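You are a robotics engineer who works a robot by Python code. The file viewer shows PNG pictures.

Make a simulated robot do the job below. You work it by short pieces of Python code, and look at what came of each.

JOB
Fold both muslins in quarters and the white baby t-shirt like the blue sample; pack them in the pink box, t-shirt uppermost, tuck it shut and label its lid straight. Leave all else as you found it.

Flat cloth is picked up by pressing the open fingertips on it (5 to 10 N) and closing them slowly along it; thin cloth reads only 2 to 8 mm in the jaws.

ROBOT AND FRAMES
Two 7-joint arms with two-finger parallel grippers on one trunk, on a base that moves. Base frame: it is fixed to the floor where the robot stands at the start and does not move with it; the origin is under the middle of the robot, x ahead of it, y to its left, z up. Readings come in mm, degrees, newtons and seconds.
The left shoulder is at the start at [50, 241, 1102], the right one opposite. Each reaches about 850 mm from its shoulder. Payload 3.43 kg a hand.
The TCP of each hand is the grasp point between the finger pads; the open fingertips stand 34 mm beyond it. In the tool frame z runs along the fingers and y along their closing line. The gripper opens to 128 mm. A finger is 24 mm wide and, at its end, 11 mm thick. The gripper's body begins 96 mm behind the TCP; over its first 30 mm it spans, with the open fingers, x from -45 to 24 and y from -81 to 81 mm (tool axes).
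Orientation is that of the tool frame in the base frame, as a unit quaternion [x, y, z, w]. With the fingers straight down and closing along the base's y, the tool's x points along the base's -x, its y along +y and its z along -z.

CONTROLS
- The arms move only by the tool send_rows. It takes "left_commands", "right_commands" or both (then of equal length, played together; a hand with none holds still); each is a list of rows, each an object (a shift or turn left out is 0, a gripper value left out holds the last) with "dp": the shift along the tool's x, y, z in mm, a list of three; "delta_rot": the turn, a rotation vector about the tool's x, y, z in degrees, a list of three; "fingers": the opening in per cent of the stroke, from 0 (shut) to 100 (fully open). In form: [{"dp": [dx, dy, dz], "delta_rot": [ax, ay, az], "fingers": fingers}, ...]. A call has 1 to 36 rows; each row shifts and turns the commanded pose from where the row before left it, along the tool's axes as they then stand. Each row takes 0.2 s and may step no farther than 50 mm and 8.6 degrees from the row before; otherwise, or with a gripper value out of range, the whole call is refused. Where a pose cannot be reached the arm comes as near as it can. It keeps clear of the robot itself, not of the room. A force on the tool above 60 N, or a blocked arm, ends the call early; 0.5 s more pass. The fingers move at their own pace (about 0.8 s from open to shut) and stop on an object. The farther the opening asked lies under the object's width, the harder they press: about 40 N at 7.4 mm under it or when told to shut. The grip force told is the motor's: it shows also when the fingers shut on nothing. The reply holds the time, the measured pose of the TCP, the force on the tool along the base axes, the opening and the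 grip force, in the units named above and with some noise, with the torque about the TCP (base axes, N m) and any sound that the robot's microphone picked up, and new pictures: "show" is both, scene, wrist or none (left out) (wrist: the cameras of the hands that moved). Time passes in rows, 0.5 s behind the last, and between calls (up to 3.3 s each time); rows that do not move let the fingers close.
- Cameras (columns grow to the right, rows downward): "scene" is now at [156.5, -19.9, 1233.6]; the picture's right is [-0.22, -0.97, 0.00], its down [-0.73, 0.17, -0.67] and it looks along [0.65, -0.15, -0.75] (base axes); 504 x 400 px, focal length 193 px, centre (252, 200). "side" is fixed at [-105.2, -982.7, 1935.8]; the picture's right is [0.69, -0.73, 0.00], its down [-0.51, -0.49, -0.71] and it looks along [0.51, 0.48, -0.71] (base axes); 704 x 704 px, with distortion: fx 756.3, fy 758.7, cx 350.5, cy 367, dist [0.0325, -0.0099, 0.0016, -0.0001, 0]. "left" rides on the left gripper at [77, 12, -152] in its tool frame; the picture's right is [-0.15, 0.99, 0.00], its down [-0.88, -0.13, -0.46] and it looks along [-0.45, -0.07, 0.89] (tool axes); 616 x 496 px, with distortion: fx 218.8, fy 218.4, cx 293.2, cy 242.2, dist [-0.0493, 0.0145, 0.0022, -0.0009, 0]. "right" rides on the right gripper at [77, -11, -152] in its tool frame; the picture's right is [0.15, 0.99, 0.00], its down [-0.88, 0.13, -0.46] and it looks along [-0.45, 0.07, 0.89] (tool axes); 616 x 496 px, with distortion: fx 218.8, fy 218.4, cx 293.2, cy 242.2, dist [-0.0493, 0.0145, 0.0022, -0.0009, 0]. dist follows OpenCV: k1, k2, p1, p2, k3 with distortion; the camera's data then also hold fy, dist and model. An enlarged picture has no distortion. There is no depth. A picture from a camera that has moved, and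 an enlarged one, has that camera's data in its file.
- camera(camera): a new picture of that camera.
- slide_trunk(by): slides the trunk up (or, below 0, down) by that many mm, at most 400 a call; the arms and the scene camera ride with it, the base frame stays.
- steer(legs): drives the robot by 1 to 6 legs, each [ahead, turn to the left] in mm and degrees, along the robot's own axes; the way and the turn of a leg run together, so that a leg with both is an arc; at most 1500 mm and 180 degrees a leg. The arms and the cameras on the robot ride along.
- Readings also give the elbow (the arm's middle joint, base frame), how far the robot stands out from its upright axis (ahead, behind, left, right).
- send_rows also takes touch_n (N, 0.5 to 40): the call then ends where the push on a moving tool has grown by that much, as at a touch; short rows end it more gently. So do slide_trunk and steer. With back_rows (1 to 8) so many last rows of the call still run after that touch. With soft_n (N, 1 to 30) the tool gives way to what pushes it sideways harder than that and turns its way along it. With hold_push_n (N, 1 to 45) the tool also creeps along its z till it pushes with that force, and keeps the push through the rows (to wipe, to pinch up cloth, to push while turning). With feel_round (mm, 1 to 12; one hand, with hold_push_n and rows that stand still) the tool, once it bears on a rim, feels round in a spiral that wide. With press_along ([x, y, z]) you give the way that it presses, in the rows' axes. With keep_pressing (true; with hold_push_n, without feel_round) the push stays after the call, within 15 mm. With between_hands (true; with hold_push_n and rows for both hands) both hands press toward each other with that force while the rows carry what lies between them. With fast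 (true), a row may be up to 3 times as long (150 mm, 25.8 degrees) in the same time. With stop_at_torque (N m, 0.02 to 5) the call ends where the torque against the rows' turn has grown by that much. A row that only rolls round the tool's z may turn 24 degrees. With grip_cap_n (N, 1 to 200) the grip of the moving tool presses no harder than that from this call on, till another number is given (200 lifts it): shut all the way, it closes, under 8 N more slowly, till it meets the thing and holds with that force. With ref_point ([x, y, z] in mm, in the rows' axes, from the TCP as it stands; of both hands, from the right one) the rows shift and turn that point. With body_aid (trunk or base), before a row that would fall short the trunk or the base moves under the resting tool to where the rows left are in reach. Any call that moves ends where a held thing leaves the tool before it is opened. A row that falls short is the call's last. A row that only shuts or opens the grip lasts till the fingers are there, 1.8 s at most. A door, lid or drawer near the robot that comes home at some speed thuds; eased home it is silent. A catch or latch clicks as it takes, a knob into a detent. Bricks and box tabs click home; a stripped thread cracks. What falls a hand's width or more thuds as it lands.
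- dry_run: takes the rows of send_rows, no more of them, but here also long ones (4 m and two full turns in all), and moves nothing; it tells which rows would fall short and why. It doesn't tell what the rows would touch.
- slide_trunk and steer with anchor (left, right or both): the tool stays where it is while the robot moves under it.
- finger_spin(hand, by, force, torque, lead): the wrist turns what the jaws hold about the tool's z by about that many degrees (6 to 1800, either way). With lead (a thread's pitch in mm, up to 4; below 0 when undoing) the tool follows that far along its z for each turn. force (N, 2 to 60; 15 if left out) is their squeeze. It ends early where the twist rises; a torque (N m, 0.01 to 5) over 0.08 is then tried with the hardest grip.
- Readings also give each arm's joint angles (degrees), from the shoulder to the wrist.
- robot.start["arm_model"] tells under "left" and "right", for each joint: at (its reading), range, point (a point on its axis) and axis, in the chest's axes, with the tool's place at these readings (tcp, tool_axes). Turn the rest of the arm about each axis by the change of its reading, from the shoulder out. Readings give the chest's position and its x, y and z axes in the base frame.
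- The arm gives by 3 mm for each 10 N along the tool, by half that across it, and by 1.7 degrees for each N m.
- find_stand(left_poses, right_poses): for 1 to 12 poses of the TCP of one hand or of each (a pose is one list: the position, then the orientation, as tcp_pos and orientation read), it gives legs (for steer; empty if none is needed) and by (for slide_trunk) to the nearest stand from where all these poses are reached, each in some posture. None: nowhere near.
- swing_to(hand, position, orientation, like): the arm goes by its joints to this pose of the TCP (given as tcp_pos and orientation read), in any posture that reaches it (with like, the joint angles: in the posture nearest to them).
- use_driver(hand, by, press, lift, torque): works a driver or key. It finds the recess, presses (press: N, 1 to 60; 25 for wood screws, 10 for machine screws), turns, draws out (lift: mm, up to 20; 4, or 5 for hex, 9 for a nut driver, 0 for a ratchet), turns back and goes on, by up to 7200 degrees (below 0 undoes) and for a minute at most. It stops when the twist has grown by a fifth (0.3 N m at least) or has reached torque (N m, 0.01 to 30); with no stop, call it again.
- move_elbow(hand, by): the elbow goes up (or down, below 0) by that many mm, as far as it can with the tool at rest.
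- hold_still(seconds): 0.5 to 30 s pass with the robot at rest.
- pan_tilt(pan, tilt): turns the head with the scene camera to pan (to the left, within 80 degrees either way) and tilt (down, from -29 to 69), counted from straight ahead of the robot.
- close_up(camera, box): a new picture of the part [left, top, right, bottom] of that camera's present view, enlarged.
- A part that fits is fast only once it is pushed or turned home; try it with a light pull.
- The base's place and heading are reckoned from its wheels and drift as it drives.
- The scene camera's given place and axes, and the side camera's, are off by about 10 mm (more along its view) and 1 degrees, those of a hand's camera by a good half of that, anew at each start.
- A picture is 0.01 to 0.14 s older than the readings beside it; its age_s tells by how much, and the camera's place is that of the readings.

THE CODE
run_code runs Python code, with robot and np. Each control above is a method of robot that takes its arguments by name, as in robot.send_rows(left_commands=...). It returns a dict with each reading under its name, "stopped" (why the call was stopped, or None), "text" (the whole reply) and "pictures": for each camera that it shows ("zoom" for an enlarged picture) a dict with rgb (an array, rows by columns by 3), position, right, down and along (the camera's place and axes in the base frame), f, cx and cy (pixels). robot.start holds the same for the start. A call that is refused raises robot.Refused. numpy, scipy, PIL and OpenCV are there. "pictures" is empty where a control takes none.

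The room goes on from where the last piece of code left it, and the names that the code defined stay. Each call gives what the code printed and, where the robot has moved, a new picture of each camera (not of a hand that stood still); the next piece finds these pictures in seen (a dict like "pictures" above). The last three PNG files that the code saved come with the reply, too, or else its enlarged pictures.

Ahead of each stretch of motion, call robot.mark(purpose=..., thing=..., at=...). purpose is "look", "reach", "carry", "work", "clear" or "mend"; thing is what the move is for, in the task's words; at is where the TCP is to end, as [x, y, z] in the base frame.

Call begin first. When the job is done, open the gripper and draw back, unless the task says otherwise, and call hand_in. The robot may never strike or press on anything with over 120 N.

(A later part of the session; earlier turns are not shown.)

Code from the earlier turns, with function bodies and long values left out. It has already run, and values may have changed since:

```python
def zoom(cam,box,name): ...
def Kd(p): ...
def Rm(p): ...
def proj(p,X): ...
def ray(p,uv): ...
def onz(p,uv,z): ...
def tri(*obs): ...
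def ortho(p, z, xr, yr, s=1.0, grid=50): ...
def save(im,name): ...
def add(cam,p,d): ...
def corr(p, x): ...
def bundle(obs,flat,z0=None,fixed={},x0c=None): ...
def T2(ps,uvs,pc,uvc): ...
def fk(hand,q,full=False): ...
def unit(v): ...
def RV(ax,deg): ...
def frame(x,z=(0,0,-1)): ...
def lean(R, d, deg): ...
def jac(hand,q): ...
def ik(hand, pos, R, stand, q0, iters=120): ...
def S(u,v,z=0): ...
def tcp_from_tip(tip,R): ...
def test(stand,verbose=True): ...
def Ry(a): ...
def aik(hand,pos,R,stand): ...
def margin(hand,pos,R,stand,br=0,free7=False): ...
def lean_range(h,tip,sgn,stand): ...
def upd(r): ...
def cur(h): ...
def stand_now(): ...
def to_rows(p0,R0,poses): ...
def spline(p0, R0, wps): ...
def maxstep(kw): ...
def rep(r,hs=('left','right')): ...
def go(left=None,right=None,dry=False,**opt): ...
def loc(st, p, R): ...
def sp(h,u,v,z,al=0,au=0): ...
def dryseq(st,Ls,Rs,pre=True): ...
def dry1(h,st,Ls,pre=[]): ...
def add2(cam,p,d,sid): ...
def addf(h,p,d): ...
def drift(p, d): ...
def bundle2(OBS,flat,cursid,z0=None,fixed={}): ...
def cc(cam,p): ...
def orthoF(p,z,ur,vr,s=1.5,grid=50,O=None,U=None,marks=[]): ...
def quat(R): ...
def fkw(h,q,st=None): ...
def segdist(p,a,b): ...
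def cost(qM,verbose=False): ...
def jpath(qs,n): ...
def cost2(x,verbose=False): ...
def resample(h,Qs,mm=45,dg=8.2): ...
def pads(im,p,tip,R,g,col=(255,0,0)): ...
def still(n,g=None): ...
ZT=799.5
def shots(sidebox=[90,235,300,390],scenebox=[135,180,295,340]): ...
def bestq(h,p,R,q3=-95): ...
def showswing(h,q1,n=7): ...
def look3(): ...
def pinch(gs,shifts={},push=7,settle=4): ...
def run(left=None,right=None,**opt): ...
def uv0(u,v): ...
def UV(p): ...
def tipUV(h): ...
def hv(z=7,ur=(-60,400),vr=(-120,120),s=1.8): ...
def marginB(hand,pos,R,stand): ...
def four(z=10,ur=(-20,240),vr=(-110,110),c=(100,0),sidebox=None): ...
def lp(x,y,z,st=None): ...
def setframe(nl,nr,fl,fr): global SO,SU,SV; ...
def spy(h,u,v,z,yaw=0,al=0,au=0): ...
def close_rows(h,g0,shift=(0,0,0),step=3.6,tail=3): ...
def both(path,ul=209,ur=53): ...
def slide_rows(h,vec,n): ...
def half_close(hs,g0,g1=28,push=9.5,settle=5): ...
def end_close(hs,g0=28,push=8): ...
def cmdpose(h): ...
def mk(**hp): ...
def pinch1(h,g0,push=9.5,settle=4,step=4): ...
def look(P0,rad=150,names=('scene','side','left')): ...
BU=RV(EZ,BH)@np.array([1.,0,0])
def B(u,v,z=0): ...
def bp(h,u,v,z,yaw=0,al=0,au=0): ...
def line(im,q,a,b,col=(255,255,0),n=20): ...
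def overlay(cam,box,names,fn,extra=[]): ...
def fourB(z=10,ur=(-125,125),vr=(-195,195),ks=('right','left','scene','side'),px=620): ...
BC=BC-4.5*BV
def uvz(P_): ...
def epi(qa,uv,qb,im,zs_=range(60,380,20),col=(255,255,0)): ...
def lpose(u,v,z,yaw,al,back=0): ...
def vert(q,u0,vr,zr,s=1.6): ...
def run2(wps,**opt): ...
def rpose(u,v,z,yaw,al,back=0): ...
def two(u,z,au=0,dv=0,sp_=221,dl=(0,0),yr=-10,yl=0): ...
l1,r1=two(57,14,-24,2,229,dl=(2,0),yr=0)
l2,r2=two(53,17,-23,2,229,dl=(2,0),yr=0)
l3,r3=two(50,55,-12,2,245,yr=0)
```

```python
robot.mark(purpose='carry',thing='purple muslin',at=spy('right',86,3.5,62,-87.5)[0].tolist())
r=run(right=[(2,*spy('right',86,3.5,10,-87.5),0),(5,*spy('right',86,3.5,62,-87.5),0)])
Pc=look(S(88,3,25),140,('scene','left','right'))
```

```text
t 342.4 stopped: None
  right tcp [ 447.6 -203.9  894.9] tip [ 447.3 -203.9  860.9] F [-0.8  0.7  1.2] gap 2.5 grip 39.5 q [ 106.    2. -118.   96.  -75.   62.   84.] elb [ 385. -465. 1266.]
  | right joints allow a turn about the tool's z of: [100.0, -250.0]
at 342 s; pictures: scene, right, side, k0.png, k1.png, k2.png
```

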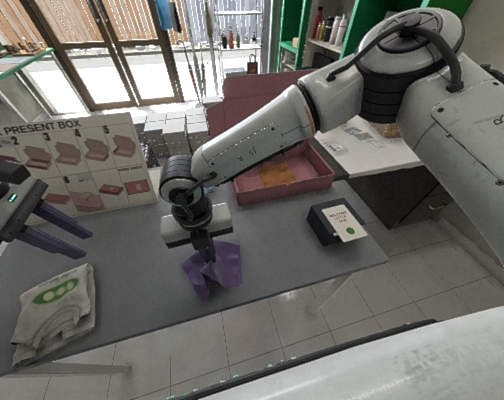

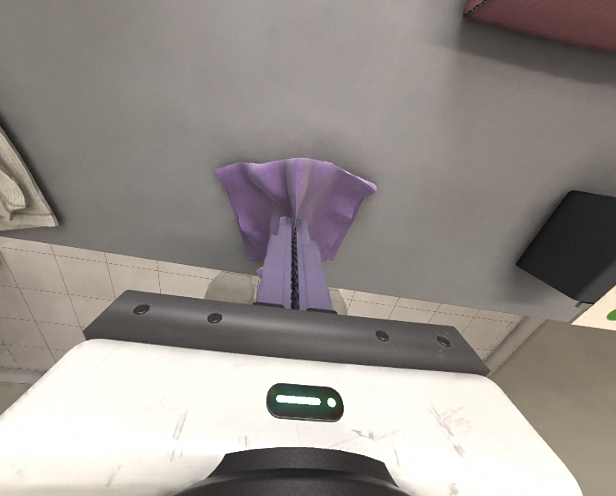

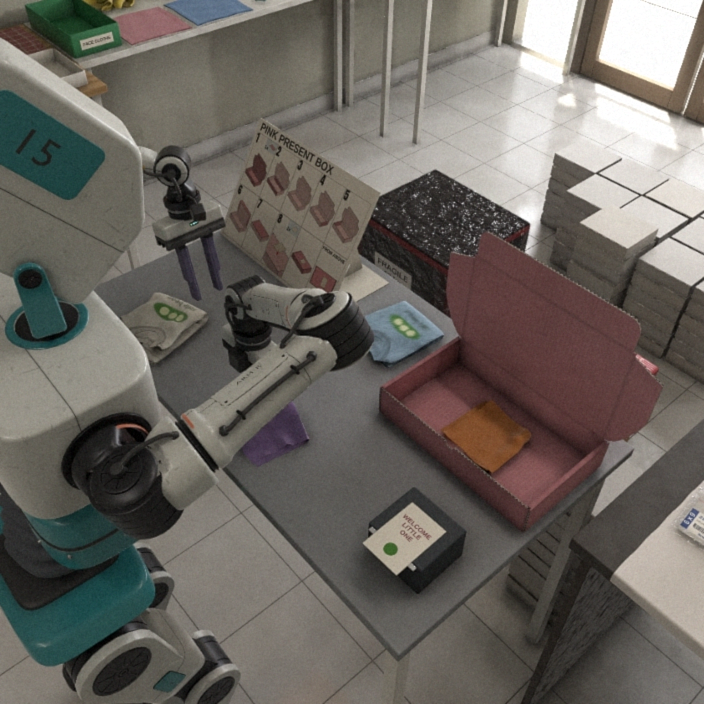

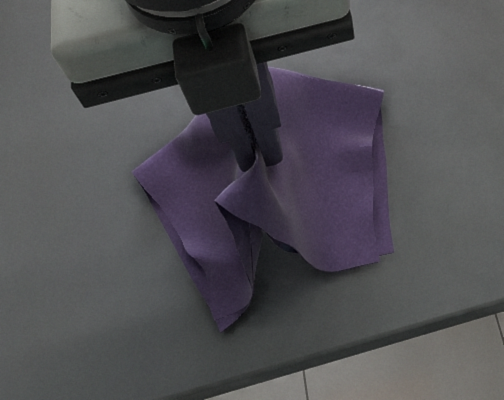

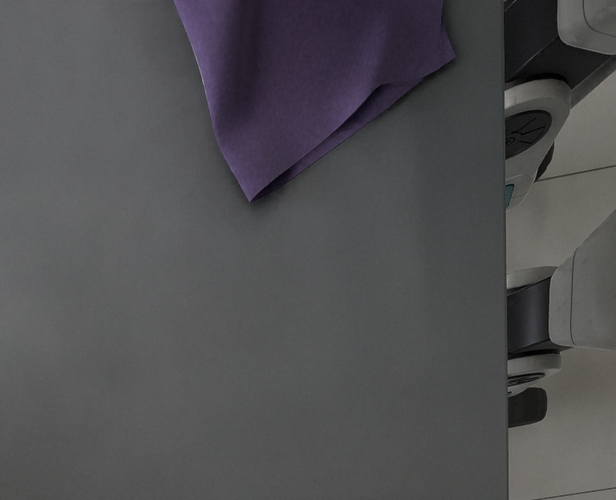

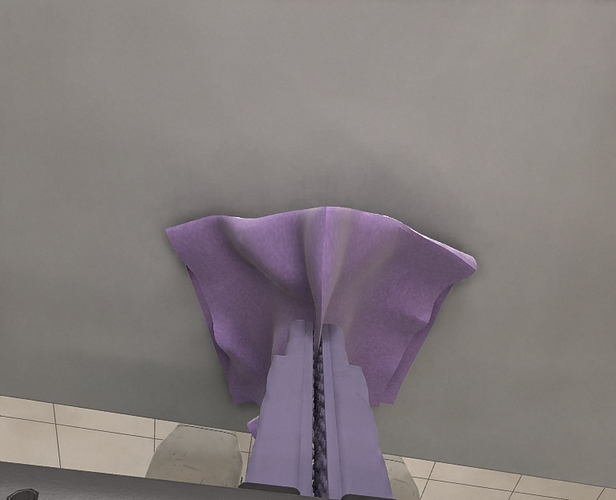

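```python
zs=zoom('scene',[175,245,245,301],'k0.png'); save(np.clip(zs['rgb']*1.9,0,255).astype(np.uint8),'k0.png')
zr=zoom('right',[205,140,385,285],'k1.png')
zd=zoom('side',[230,390,320,480],'k2.png')
```

```text
at 342 s; pictures: k0.png, k1.png, k2.png
```

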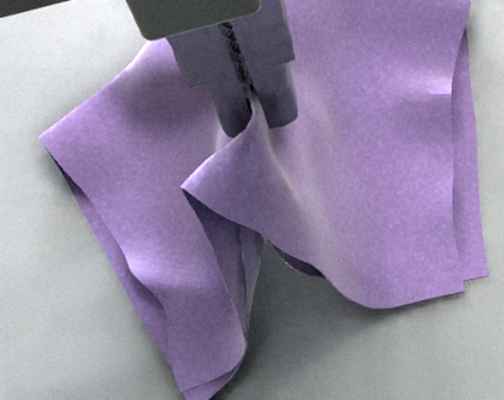

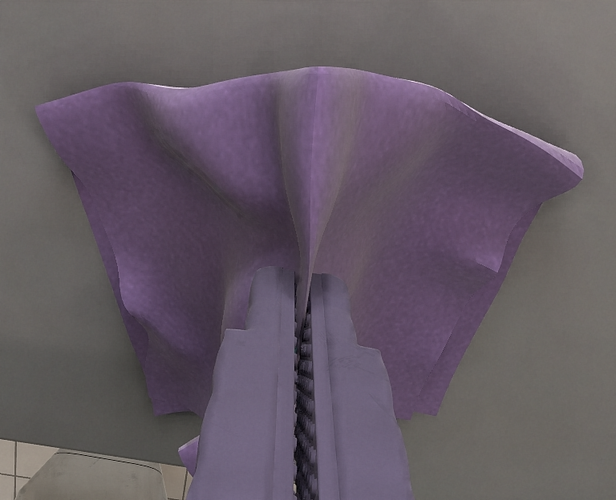

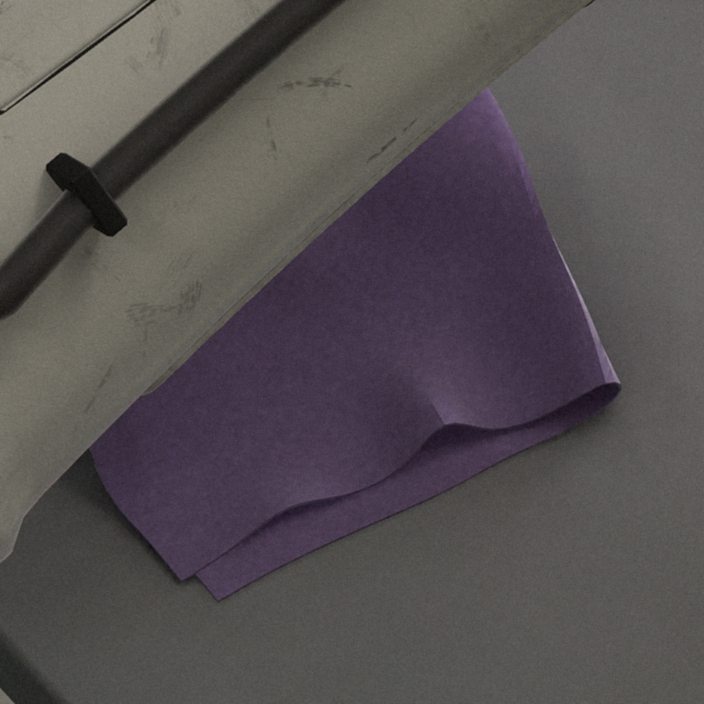

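```python
robot.mark(purpose='carry',thing='purple muslin',at=spy('right',112,8,155,-89)[0].tolist())
r=run(right=[(9,*spy('right',112,8,155,-89),0)])
zs=zoom('scene',[160,205,260,290],'k0.png'); save(np.clip(zs['rgb']*1.9,0,255).astype(np.uint8),'k0.png')
zr=zoom('right',[205,120,385,265],'k1.png')
zd=zoom('side',[210,330,330,450],'k2.png')
```

```text
t 344.5 stopped: None
  right tcp [ 473.1 -201.1  988.4] tip [ 473.2 -201.2  954.4] F [0.3 0.2 1.1] gap 2.5 grip 38.7 q [ 113.    4. -110.   91.  -67.   73.   78.] elb [ 371. -472. 1306.]
  | right joints allow a turn about the tool's z of: [110.0, -250.0]
at 345 s; pictures: scene, right, side, k0.png, k1.png, k2.png
```

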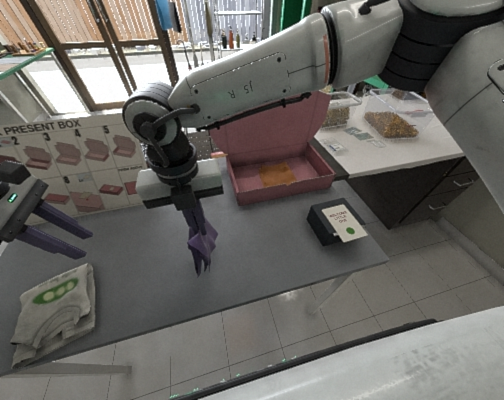

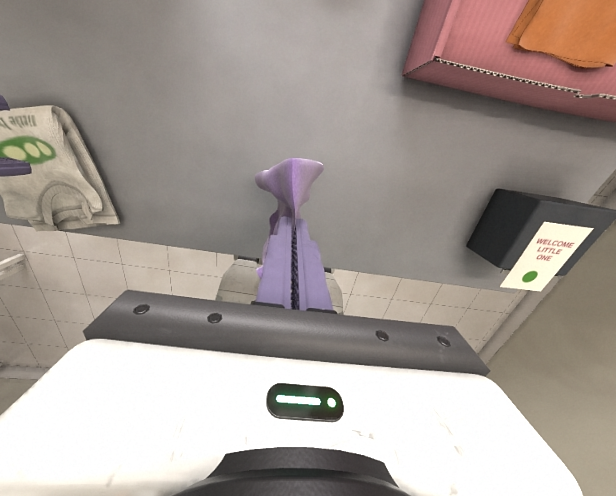

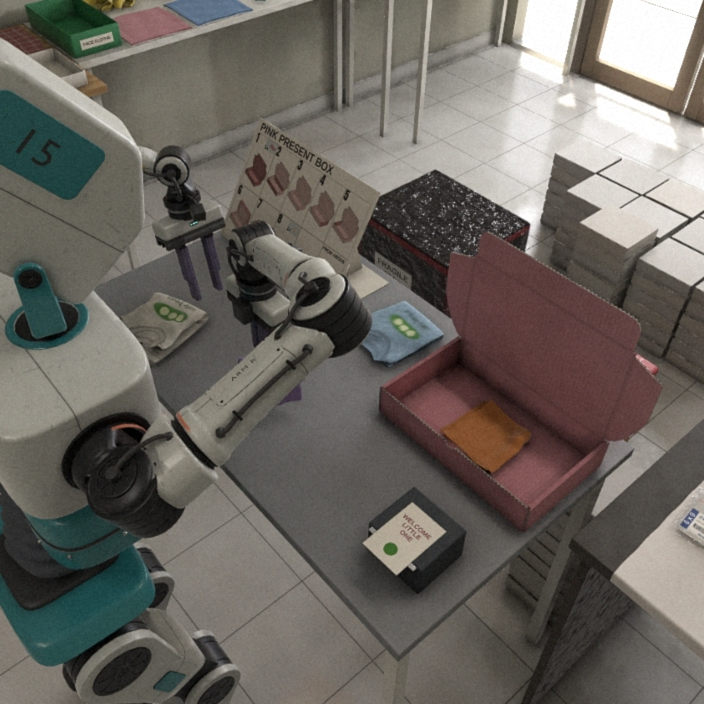

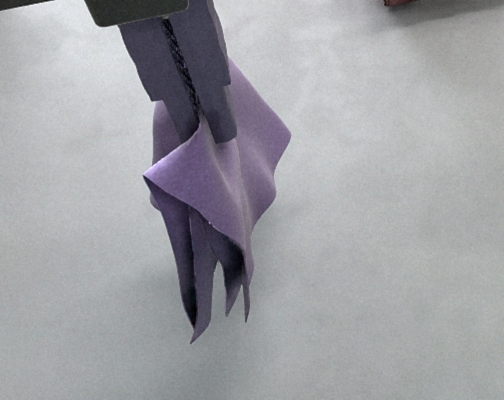

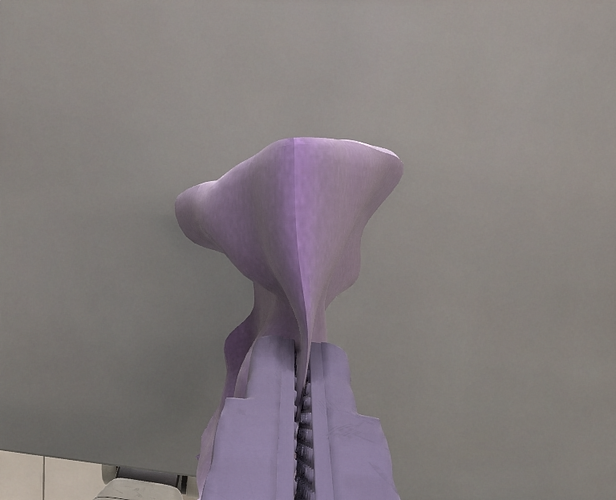

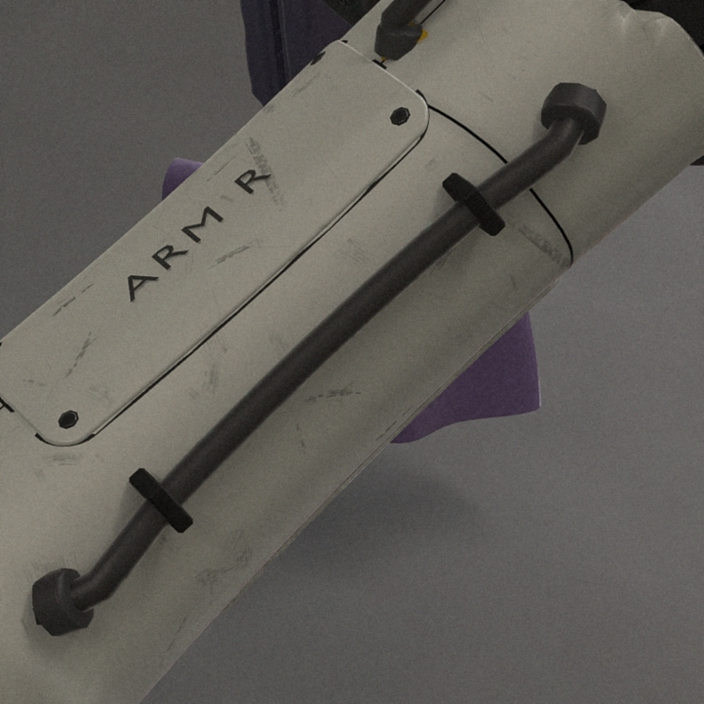

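```python
robot.mark(purpose='carry',thing='purple muslin',at=[530,-130,988])
r=upd(robot.steer(legs=[[63,10.3]])); rep(r); print(stand_now())
ex=[B(a,b,70) for a in (-108.5,108.5) for b in (-181,181)]+[B(-108.5,b,0) for b in (-181,181)]
z1=overlay('scene',[250,130,400,249],[],'k0.png',ex)
z2=overlay('scene',[340,215,460,310],['lNL','lNR'],'k1.png')
z3=overlay('right',[400,60,616,340],['lNL','lNR'],'k2.png',ex)
```

```text
t 346.6 stopped: None
  left tcp [546.3 144.2 967.1] tip [546.8 137.1 933.9] F [ 1.3 -0.3 -0.3] gap 39.8 grip 0.2 q [ 111.   64. -115.  103.  -72.   75.  -56.] elb [ 279.  332. 1237.]
  right tcp [ 528.5 -127.2  988.1] tip [ 528.6 -127.3  954.1] F [ 0.4 -0.5  0.6] gap 2.5 grip 39.0 q [ 113.    4. -110.   91.  -67.   73.   78.] elb [ 478. -412. 1306.]
(120.5, -194.0, 4.1, 1191.7)
scene lNL [227.9 297. ]
scene lNR [357.6 280.6]
right lNL [377.3 504.6]
right lNR [433.9 517.8]
at 347 s; pictures: scene, right, left, side, k0.png, k1.png, k2.png
```

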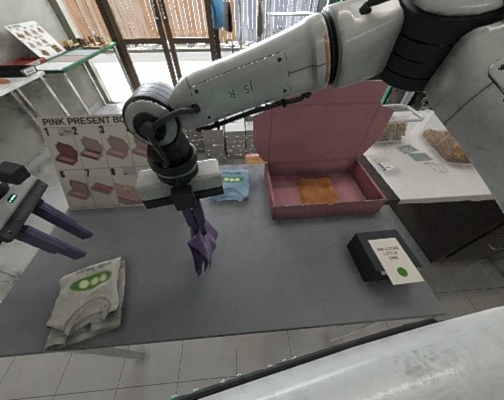

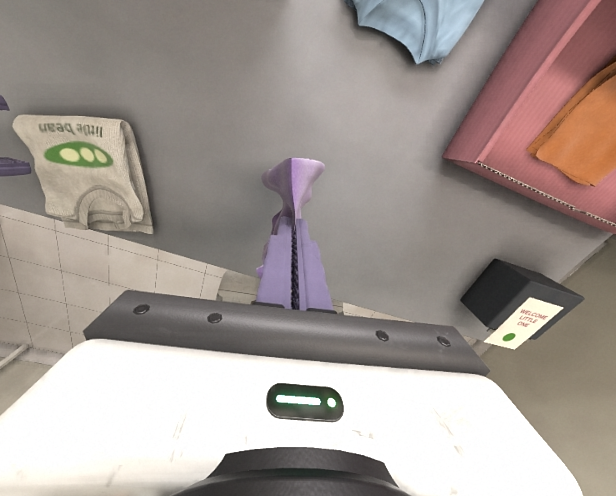

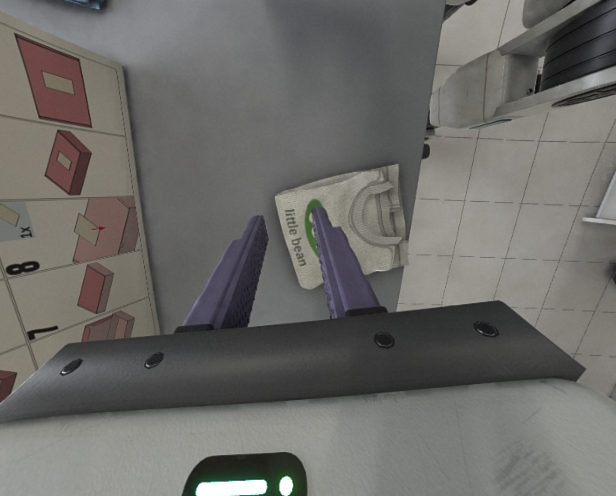

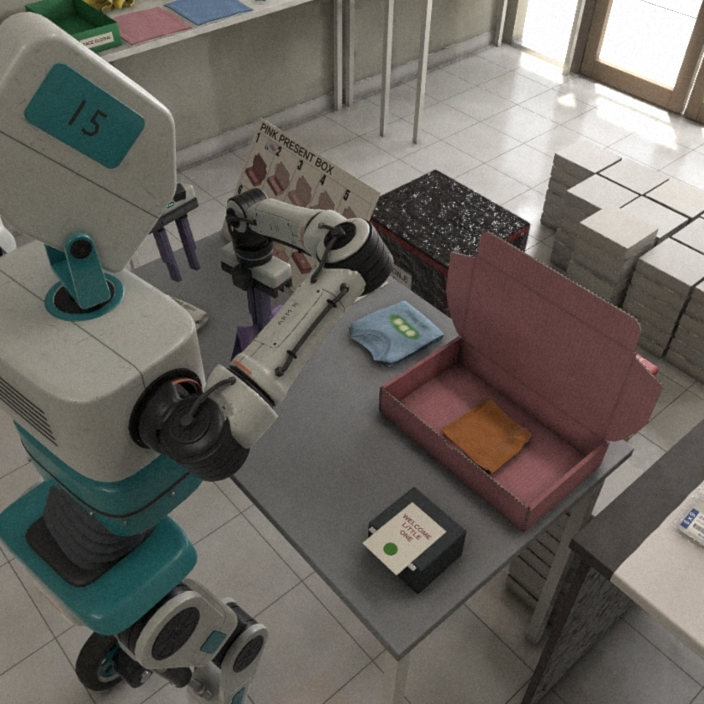

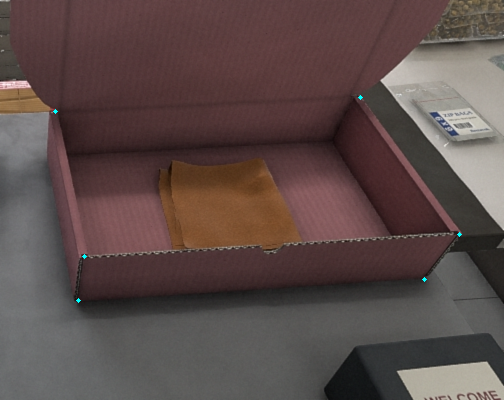

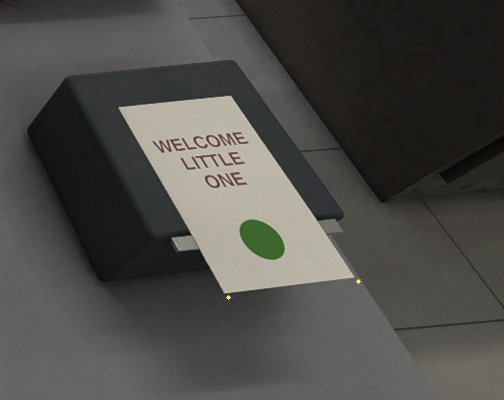

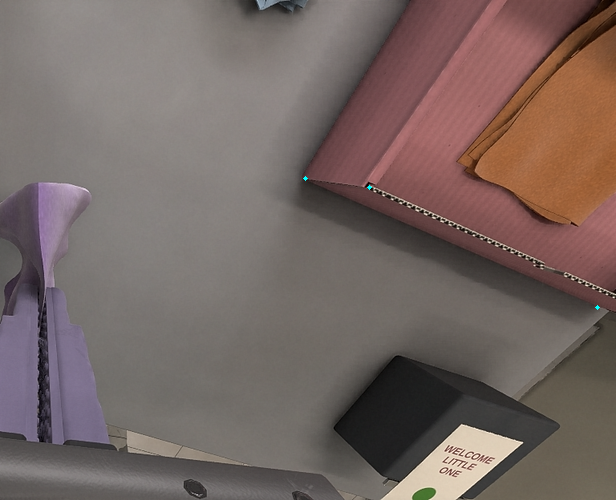

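```python
robot.mark(purpose='carry',thing='purple muslin',at=bp('right',-2,85,56,-90,-10,-5)[0].tolist())
r=run(right=[(9,*bp('right',-20,255,172,-90,0,-4),0),(5,*bp('right',-2,190,132,-90,-2,-5),0),(5,*bp('right',-2,140,88,-90,-6,-5),0),(5,*bp('right',-2,85,56,-90,-10,-5),0)])
Pc=look(B(0,90,40),140,('scene','side','right'))
```

```text
t 352.7 stopped: None
  right tcp [ 734.  -448.8  888.9] tip [ 737.4 -443.1  855.6] F [-0.3  0.8  0.5] gap 2.5 grip 39.3 q [  96.   42. -115.   68.  -71.   63.   30.] elb [ 447. -605. 1208.]
  | right joints allow a turn about the tool's z of: [150.0, -200.0]
at 353 s; pictures: scene, right, side, k0.png, k1.png, k2.png
```

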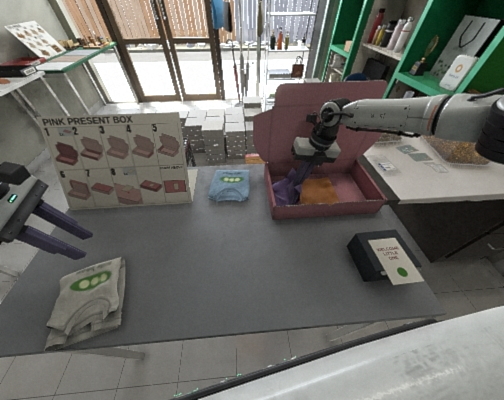

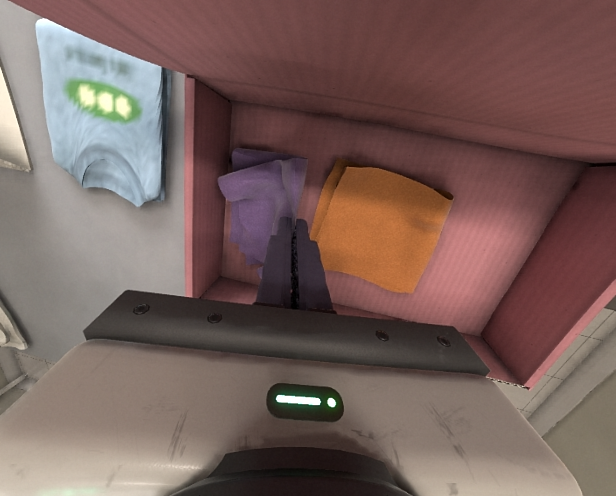

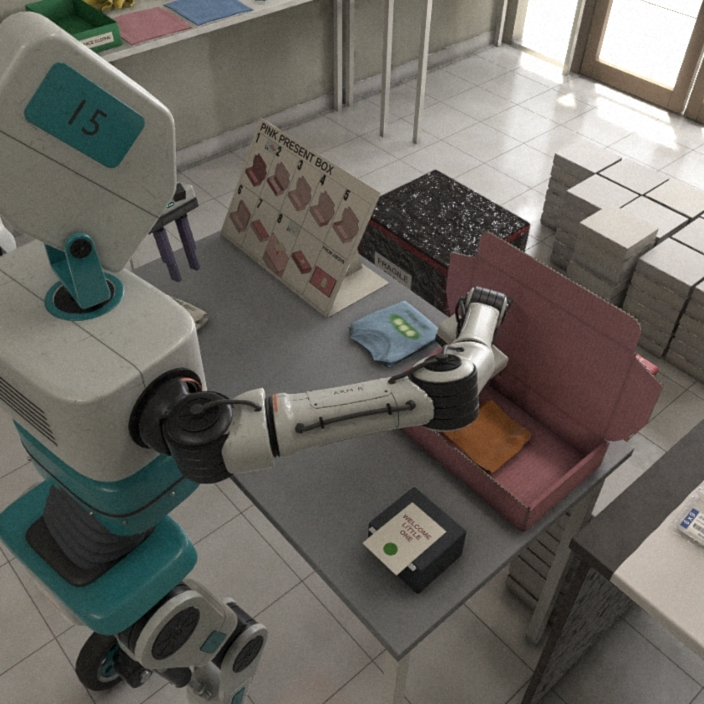

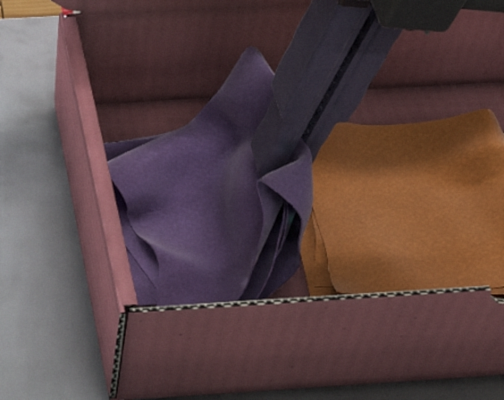

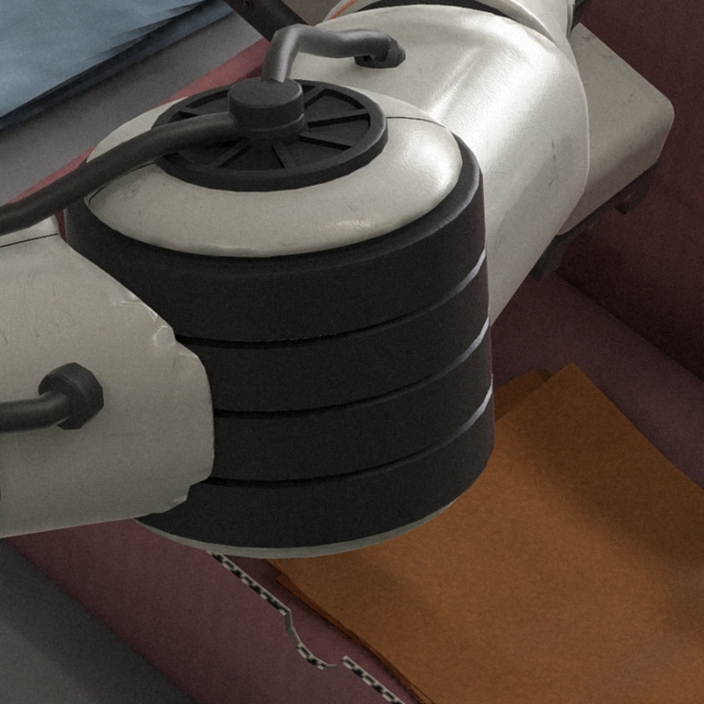

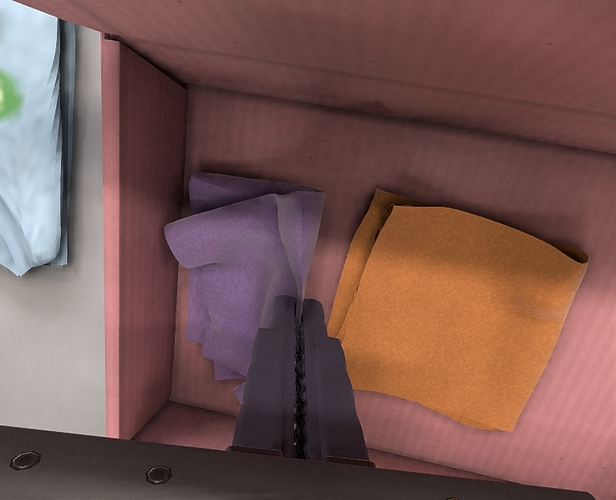

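```python
zr=zoom('right',[200,135,340,280],'k0.png'); save(np.clip(zr['rgb']*1.5,0,255).astype(np.uint8),'k0.png')
zs=zoom('scene',[265,165,315,212],'k1.png'); save(np.clip(zs['rgb']*1.9,0,255).astype(np.uint8),'k1.png')
save(np.clip(orthoF(cc('right',zr),ZT+5,(-100,100),(40,190),3.5,grid=20,O=BC,U=BU)*1.4,0,255).astype(np.uint8),'k2.png')
```

```text
at 353 s; pictures: k0.png, k1.png, k2.png
```

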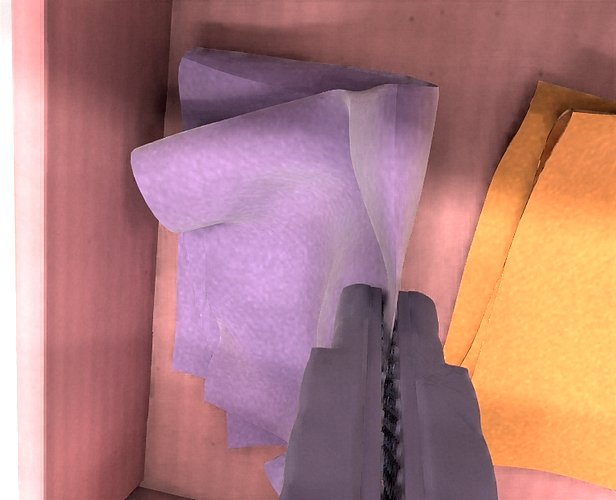

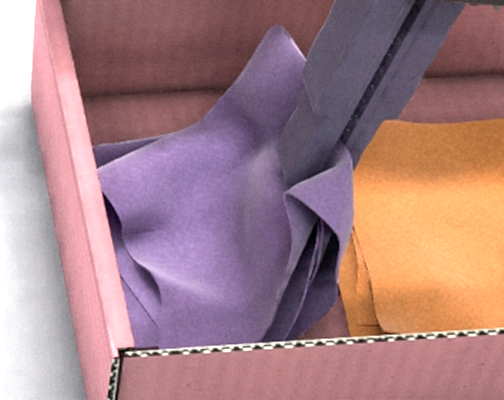

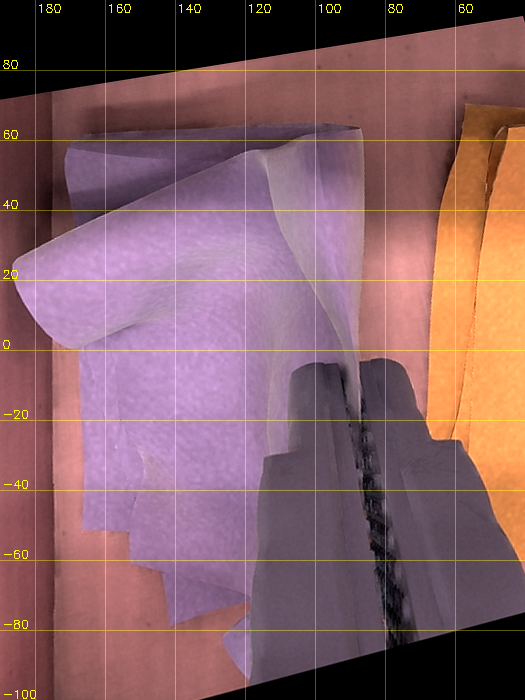

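```python
robot.mark(purpose='carry',thing='purple muslin',at=bp('right',0,-32,29,-90,-29,-7)[0].tolist())
r=run(right=[(4,*bp('right',-1,40,54,-90,-17,-6),0),(4,*bp('right',0,-4,46,-90,-24,-7),0),(4,*bp('right',0,-32,29,-90,-29,-7),0)])
P=fourB(14,(-110,110),(-120,140),('right','scene','side'),520)
save(np.clip(P['scene']['rgb']*1.7,0,255).astype(np.uint8),'k2.png')
```

```text
t 355.6 stopped: None
  right tcp [ 722.6 -574.9  857.6] tip [ 728.  -559.   828.1] F [-0.3  0.5  0.2] gap 2.5 grip 39.0 q [  80.   54. -101.   49.  -50.   66.  -10.] elb [ 401. -657. 1155.]
  | right joints allow a turn about the tool's z of: [190.0, -160.0]
at 356 s; pictures: scene, right, side, k1.png, o1.png, k2.png
```

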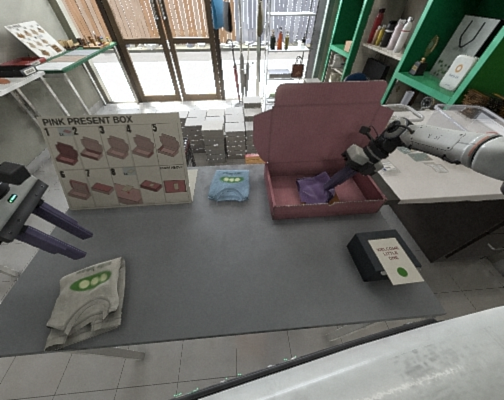

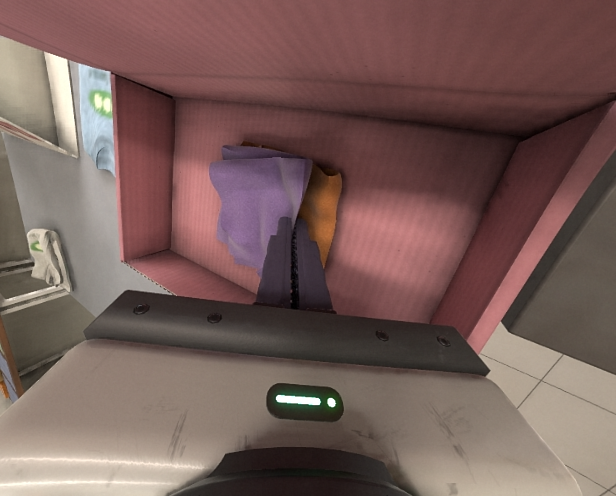

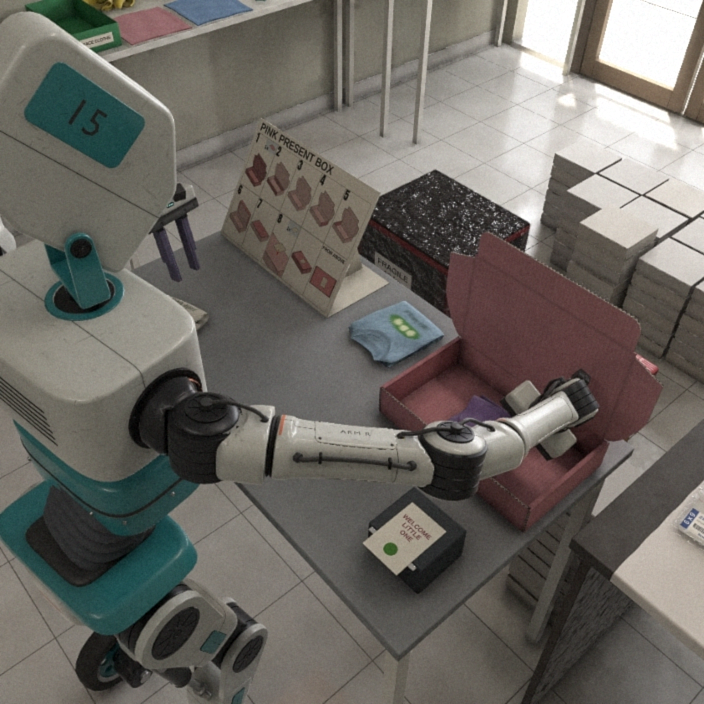

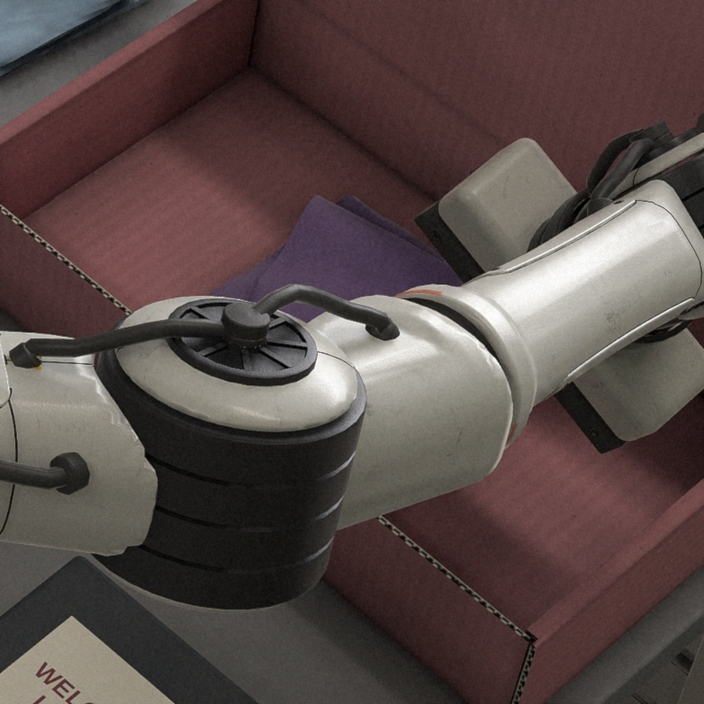

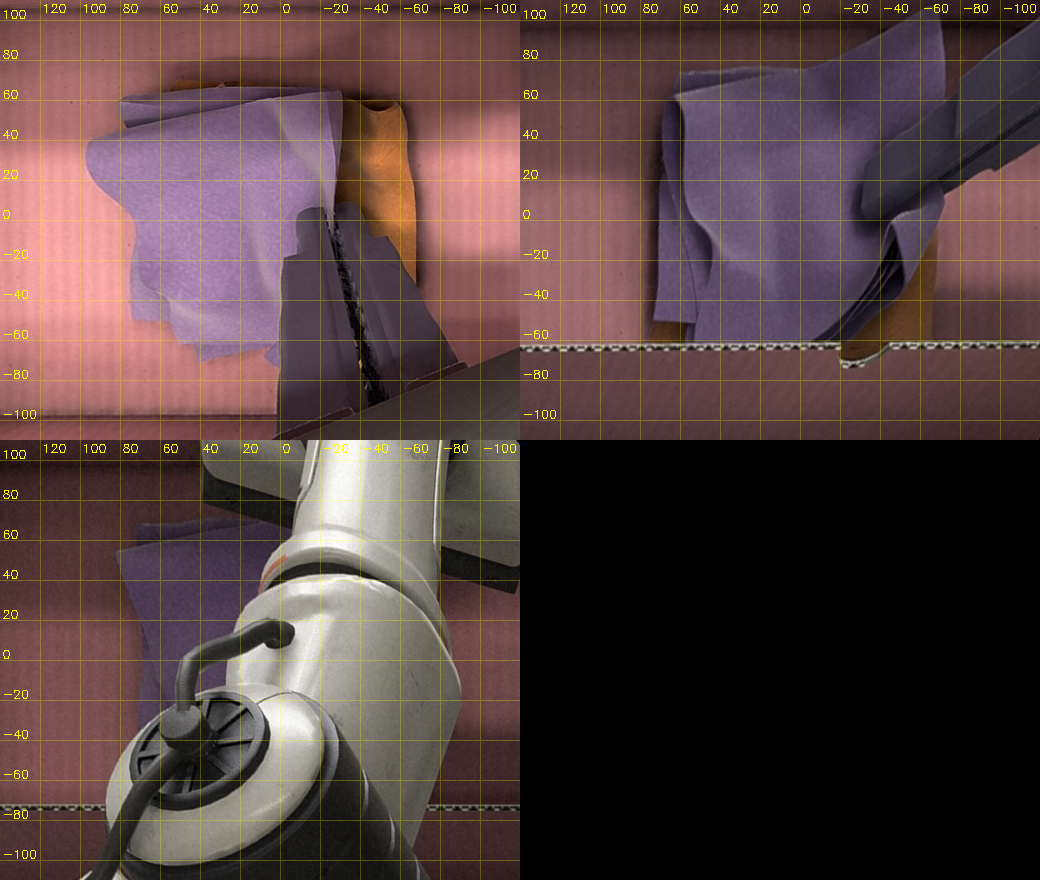

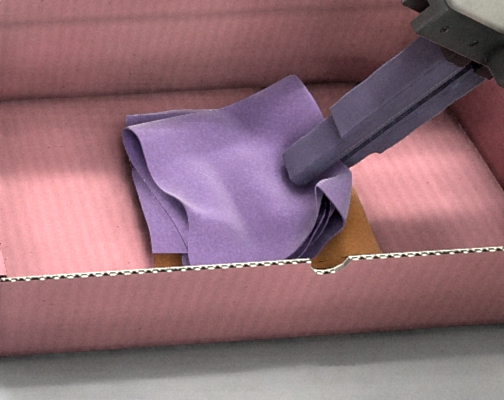

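```python
robot.mark(purpose='mend',thing='purple muslin',at=spy('right',185,-70,200,0,-12)[0].tolist())
r=run(left=[(12,*cur('left'),40),(9,*lpose(190,190,215,4,35),70),(10,*lpose(188,-30,205,6,62,120),92)],
      right=[(5,*bp('right',-3,10,95,-90,-18,-7),0),(6,*bp('right',-15,45,190,-90,-8,-6),0),(8,*spy('right',260,-170,205,-55,-8,-2),0),(8,*spy('right',192,-80,200,-8,-12),0),(4,*spy('right',185,-70,200,0,-12),0)])
zs=zoom('scene',[190,150,300,240],'k0.png'); save(np.clip(zs['rgb']*1.7,0,255).astype(np.uint8),'k0.png')
zr=zoom('right',[205,120,385,265],'k1.png')
zl=zoom('left',[190,100,390,261],'k2.png')
```

```text
t 362.5 stopped: None
  left tcp [ 545.6 -111.5 1077.2] tip [ 545.7 -141.5 1061.1] F [ 1.4  0.  -2.6] gap 91.8 grip 0.2 q [ 94.  55. -96. 108. -35.  47. -65.] elb [ 330.  307. 1204.]
  right tcp [ 537.8 -294.7 1034.7] tip [ 538.4 -287.7 1001.4] F [ 0.  -0.6  0.4] gap 2.3 grip 39.0 q [ 112.   45. -102.  115.  -71.   75.  -13.] elb [ 420. -622. 1276.]
  | left joints allow a turn about the tool's z of: [120.0, -280.0]
  | right joints allow a turn about the tool's z of: [200.0, -160.0]
at 363 s; pictures: scene, right, left, side, k0.png, k1.png, k2.png
```

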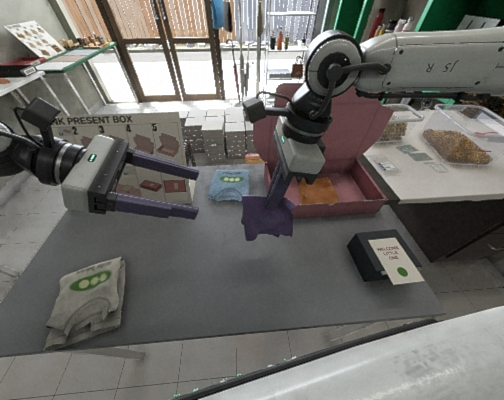

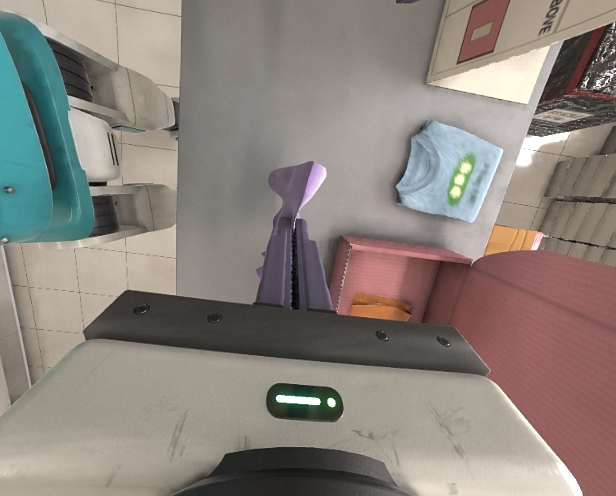

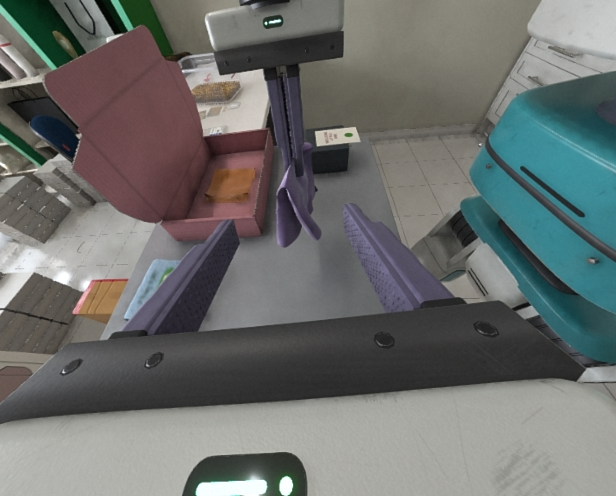

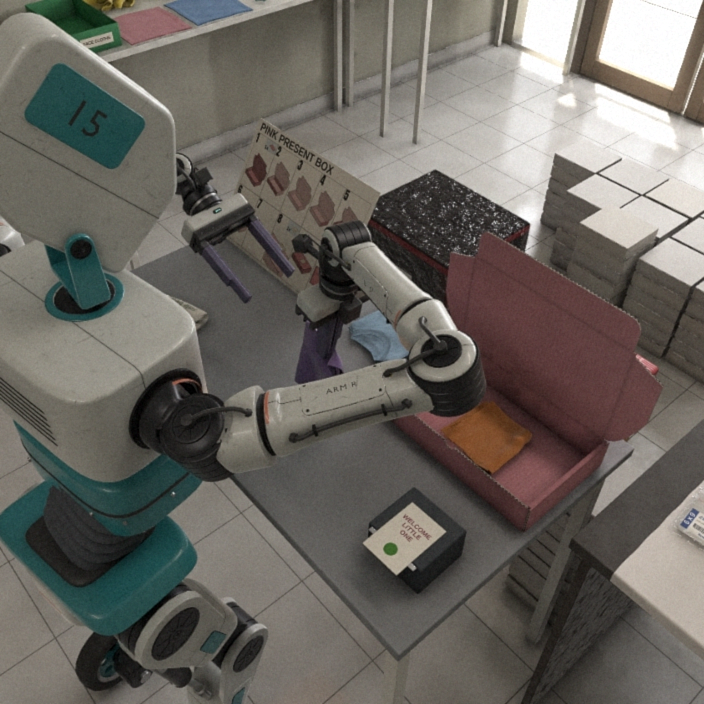

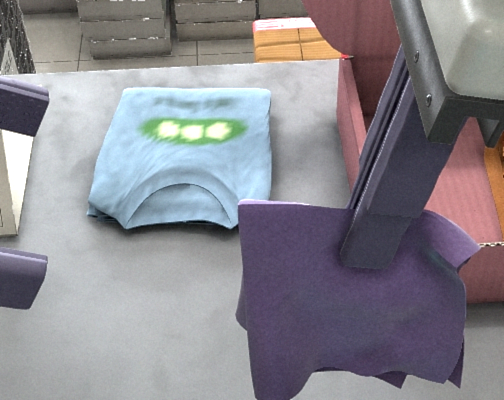

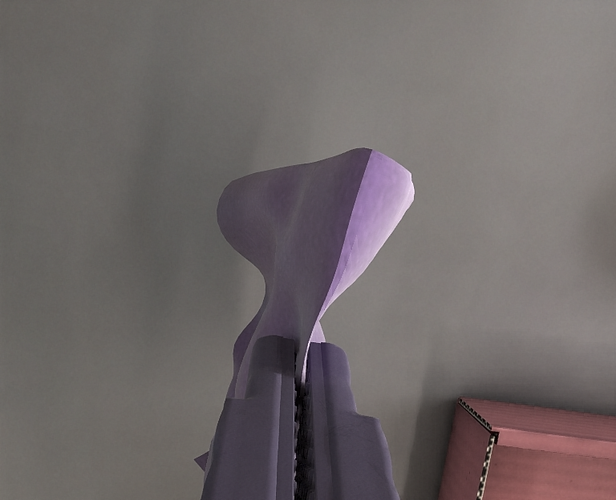

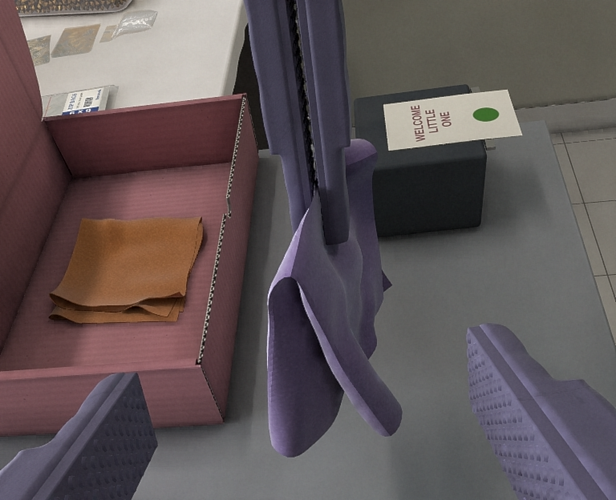

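```python
zs=zoom('scene',[228,185,308,248],'k0.png'); save(np.clip(zs['rgb']*2,0,255).astype(np.uint8),'k0.png')
zl=zoom('left',[240,135,380,248+10],'k1.png'); save(np.clip(zl['rgb']*1.6,0,255).astype(np.uint8),'k1.png')
zd=zoom('side',[280,310,360,390],'k2.png'); save(np.clip(zd['rgb']*1.6,0,255).astype(np.uint8),'k2.png')
print(tipUV('right'),tipUV('left'))
```

```text
[185.3 -70.7 201.9] [177.3  75.5 261.6]
at 363 s; pictures: k0.png, k1.png, k2.png
```

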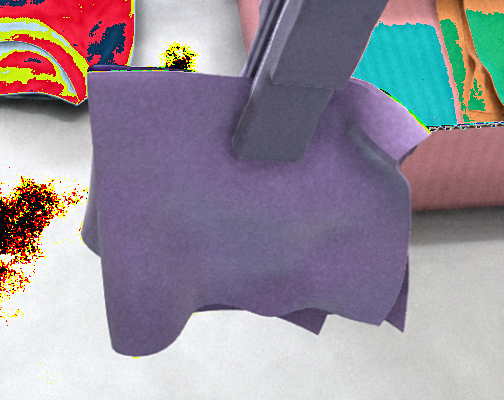

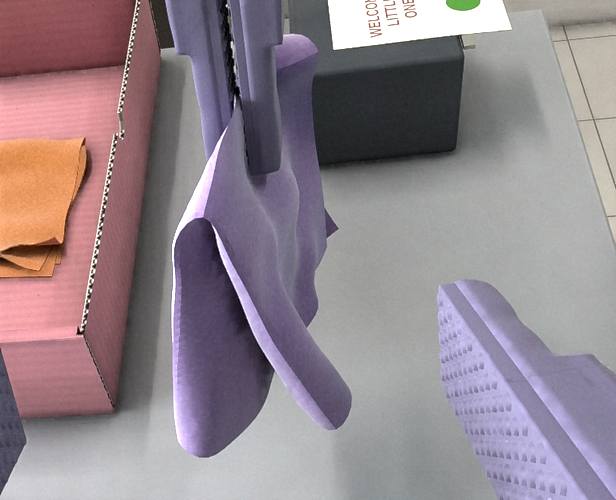

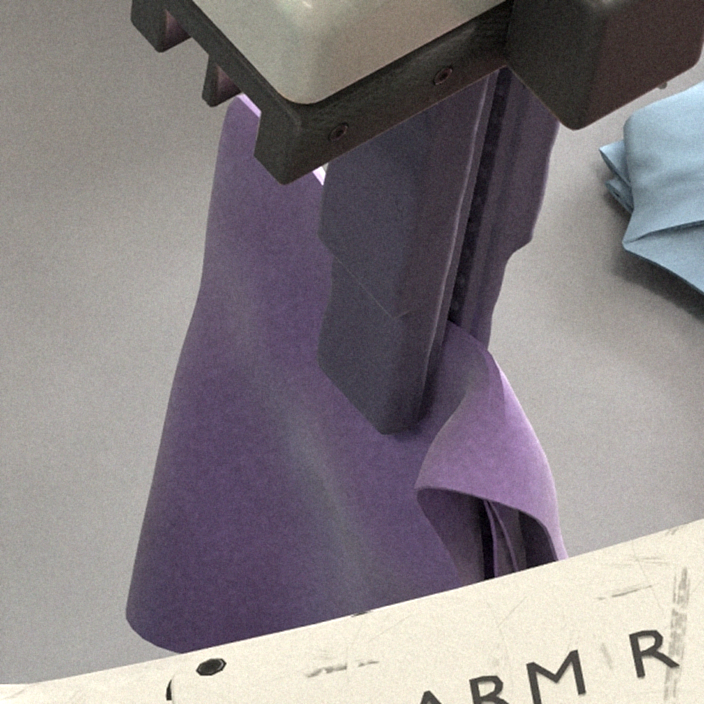

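```python
qs,ql,qd=cc('scene',zs),cc('left',zl),cc('side',zd)
for nm,o in [('near tube',[(qs,(120,353)),(ql,(333,430))]),('far tube',[(qs,(88,248)),(ql,(200,455))]),('kink',[(qs,(90,72)),(ql,(200,218))]),('near tube3',[(qs,(120,353)),(ql,(333,430)),(qd,(140,640))])]:
    P_,e=tri(*o); print(nm,uvz(P_),np.round(e,1))
im=np.clip(zl['rgb']*1.6,0,255).astype(np.uint8)
for uv,col in (((170,345),(255,255,0)),((200,311),(0,255,255)),((270,315),(255,0,0)),((380,325),(0,255,0)),((104,250),(255,0,255))):
    epi(qs,uv,ql,im,range(90,200,15),col); print(uv,[uvz(onz(qs,uv,ZT+z_)).round().tolist() for z_ in (105,120,135,150)])
save(im,'k1.png')
```

```text
near tube [158.  -17.4 102. ] [0.8 0.8]
far tube [213.1  -7.   99.5] [2.9 2.9]
kink [194.2 -10.8 227.7] [0.5 0.5]
near tube3 [157.6 -18.1  99.9] [1.4 1.6 2. ]
(170, 345) [[158.0, -37.0, 105.0], [149.0, -36.0, 120.0], [141.0, -35.0, 135.0], [132.0, -34.0, 150.0]]
(200, 311) [[173.0, -50.0, 105.0], [164.0, -49.0, 120.0], [154.0, -48.0, 135.0], [145.0, -46.0, 150.0]]
(270, 315) [[169.0, -78.0, 105.0], [160.0, -76.0, 120.0], [151.0, -74.0, 135.0], [142.0, -71.0, 150.0]]
(380, 325) [[162.0, -122.0, 105.0], [153.0, -118.0, 120.0], [144.0, -114.0, 135.0], [136.0, -110.0, 150.0]]
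(104, 250) [[205.0, -12.0, 105.0], [195.0, -12.0, 120.0], [184.0, -12.0, 135.0], [174.0, -13.0, 150.0]]
at 363 s; pictures: k1.png
```

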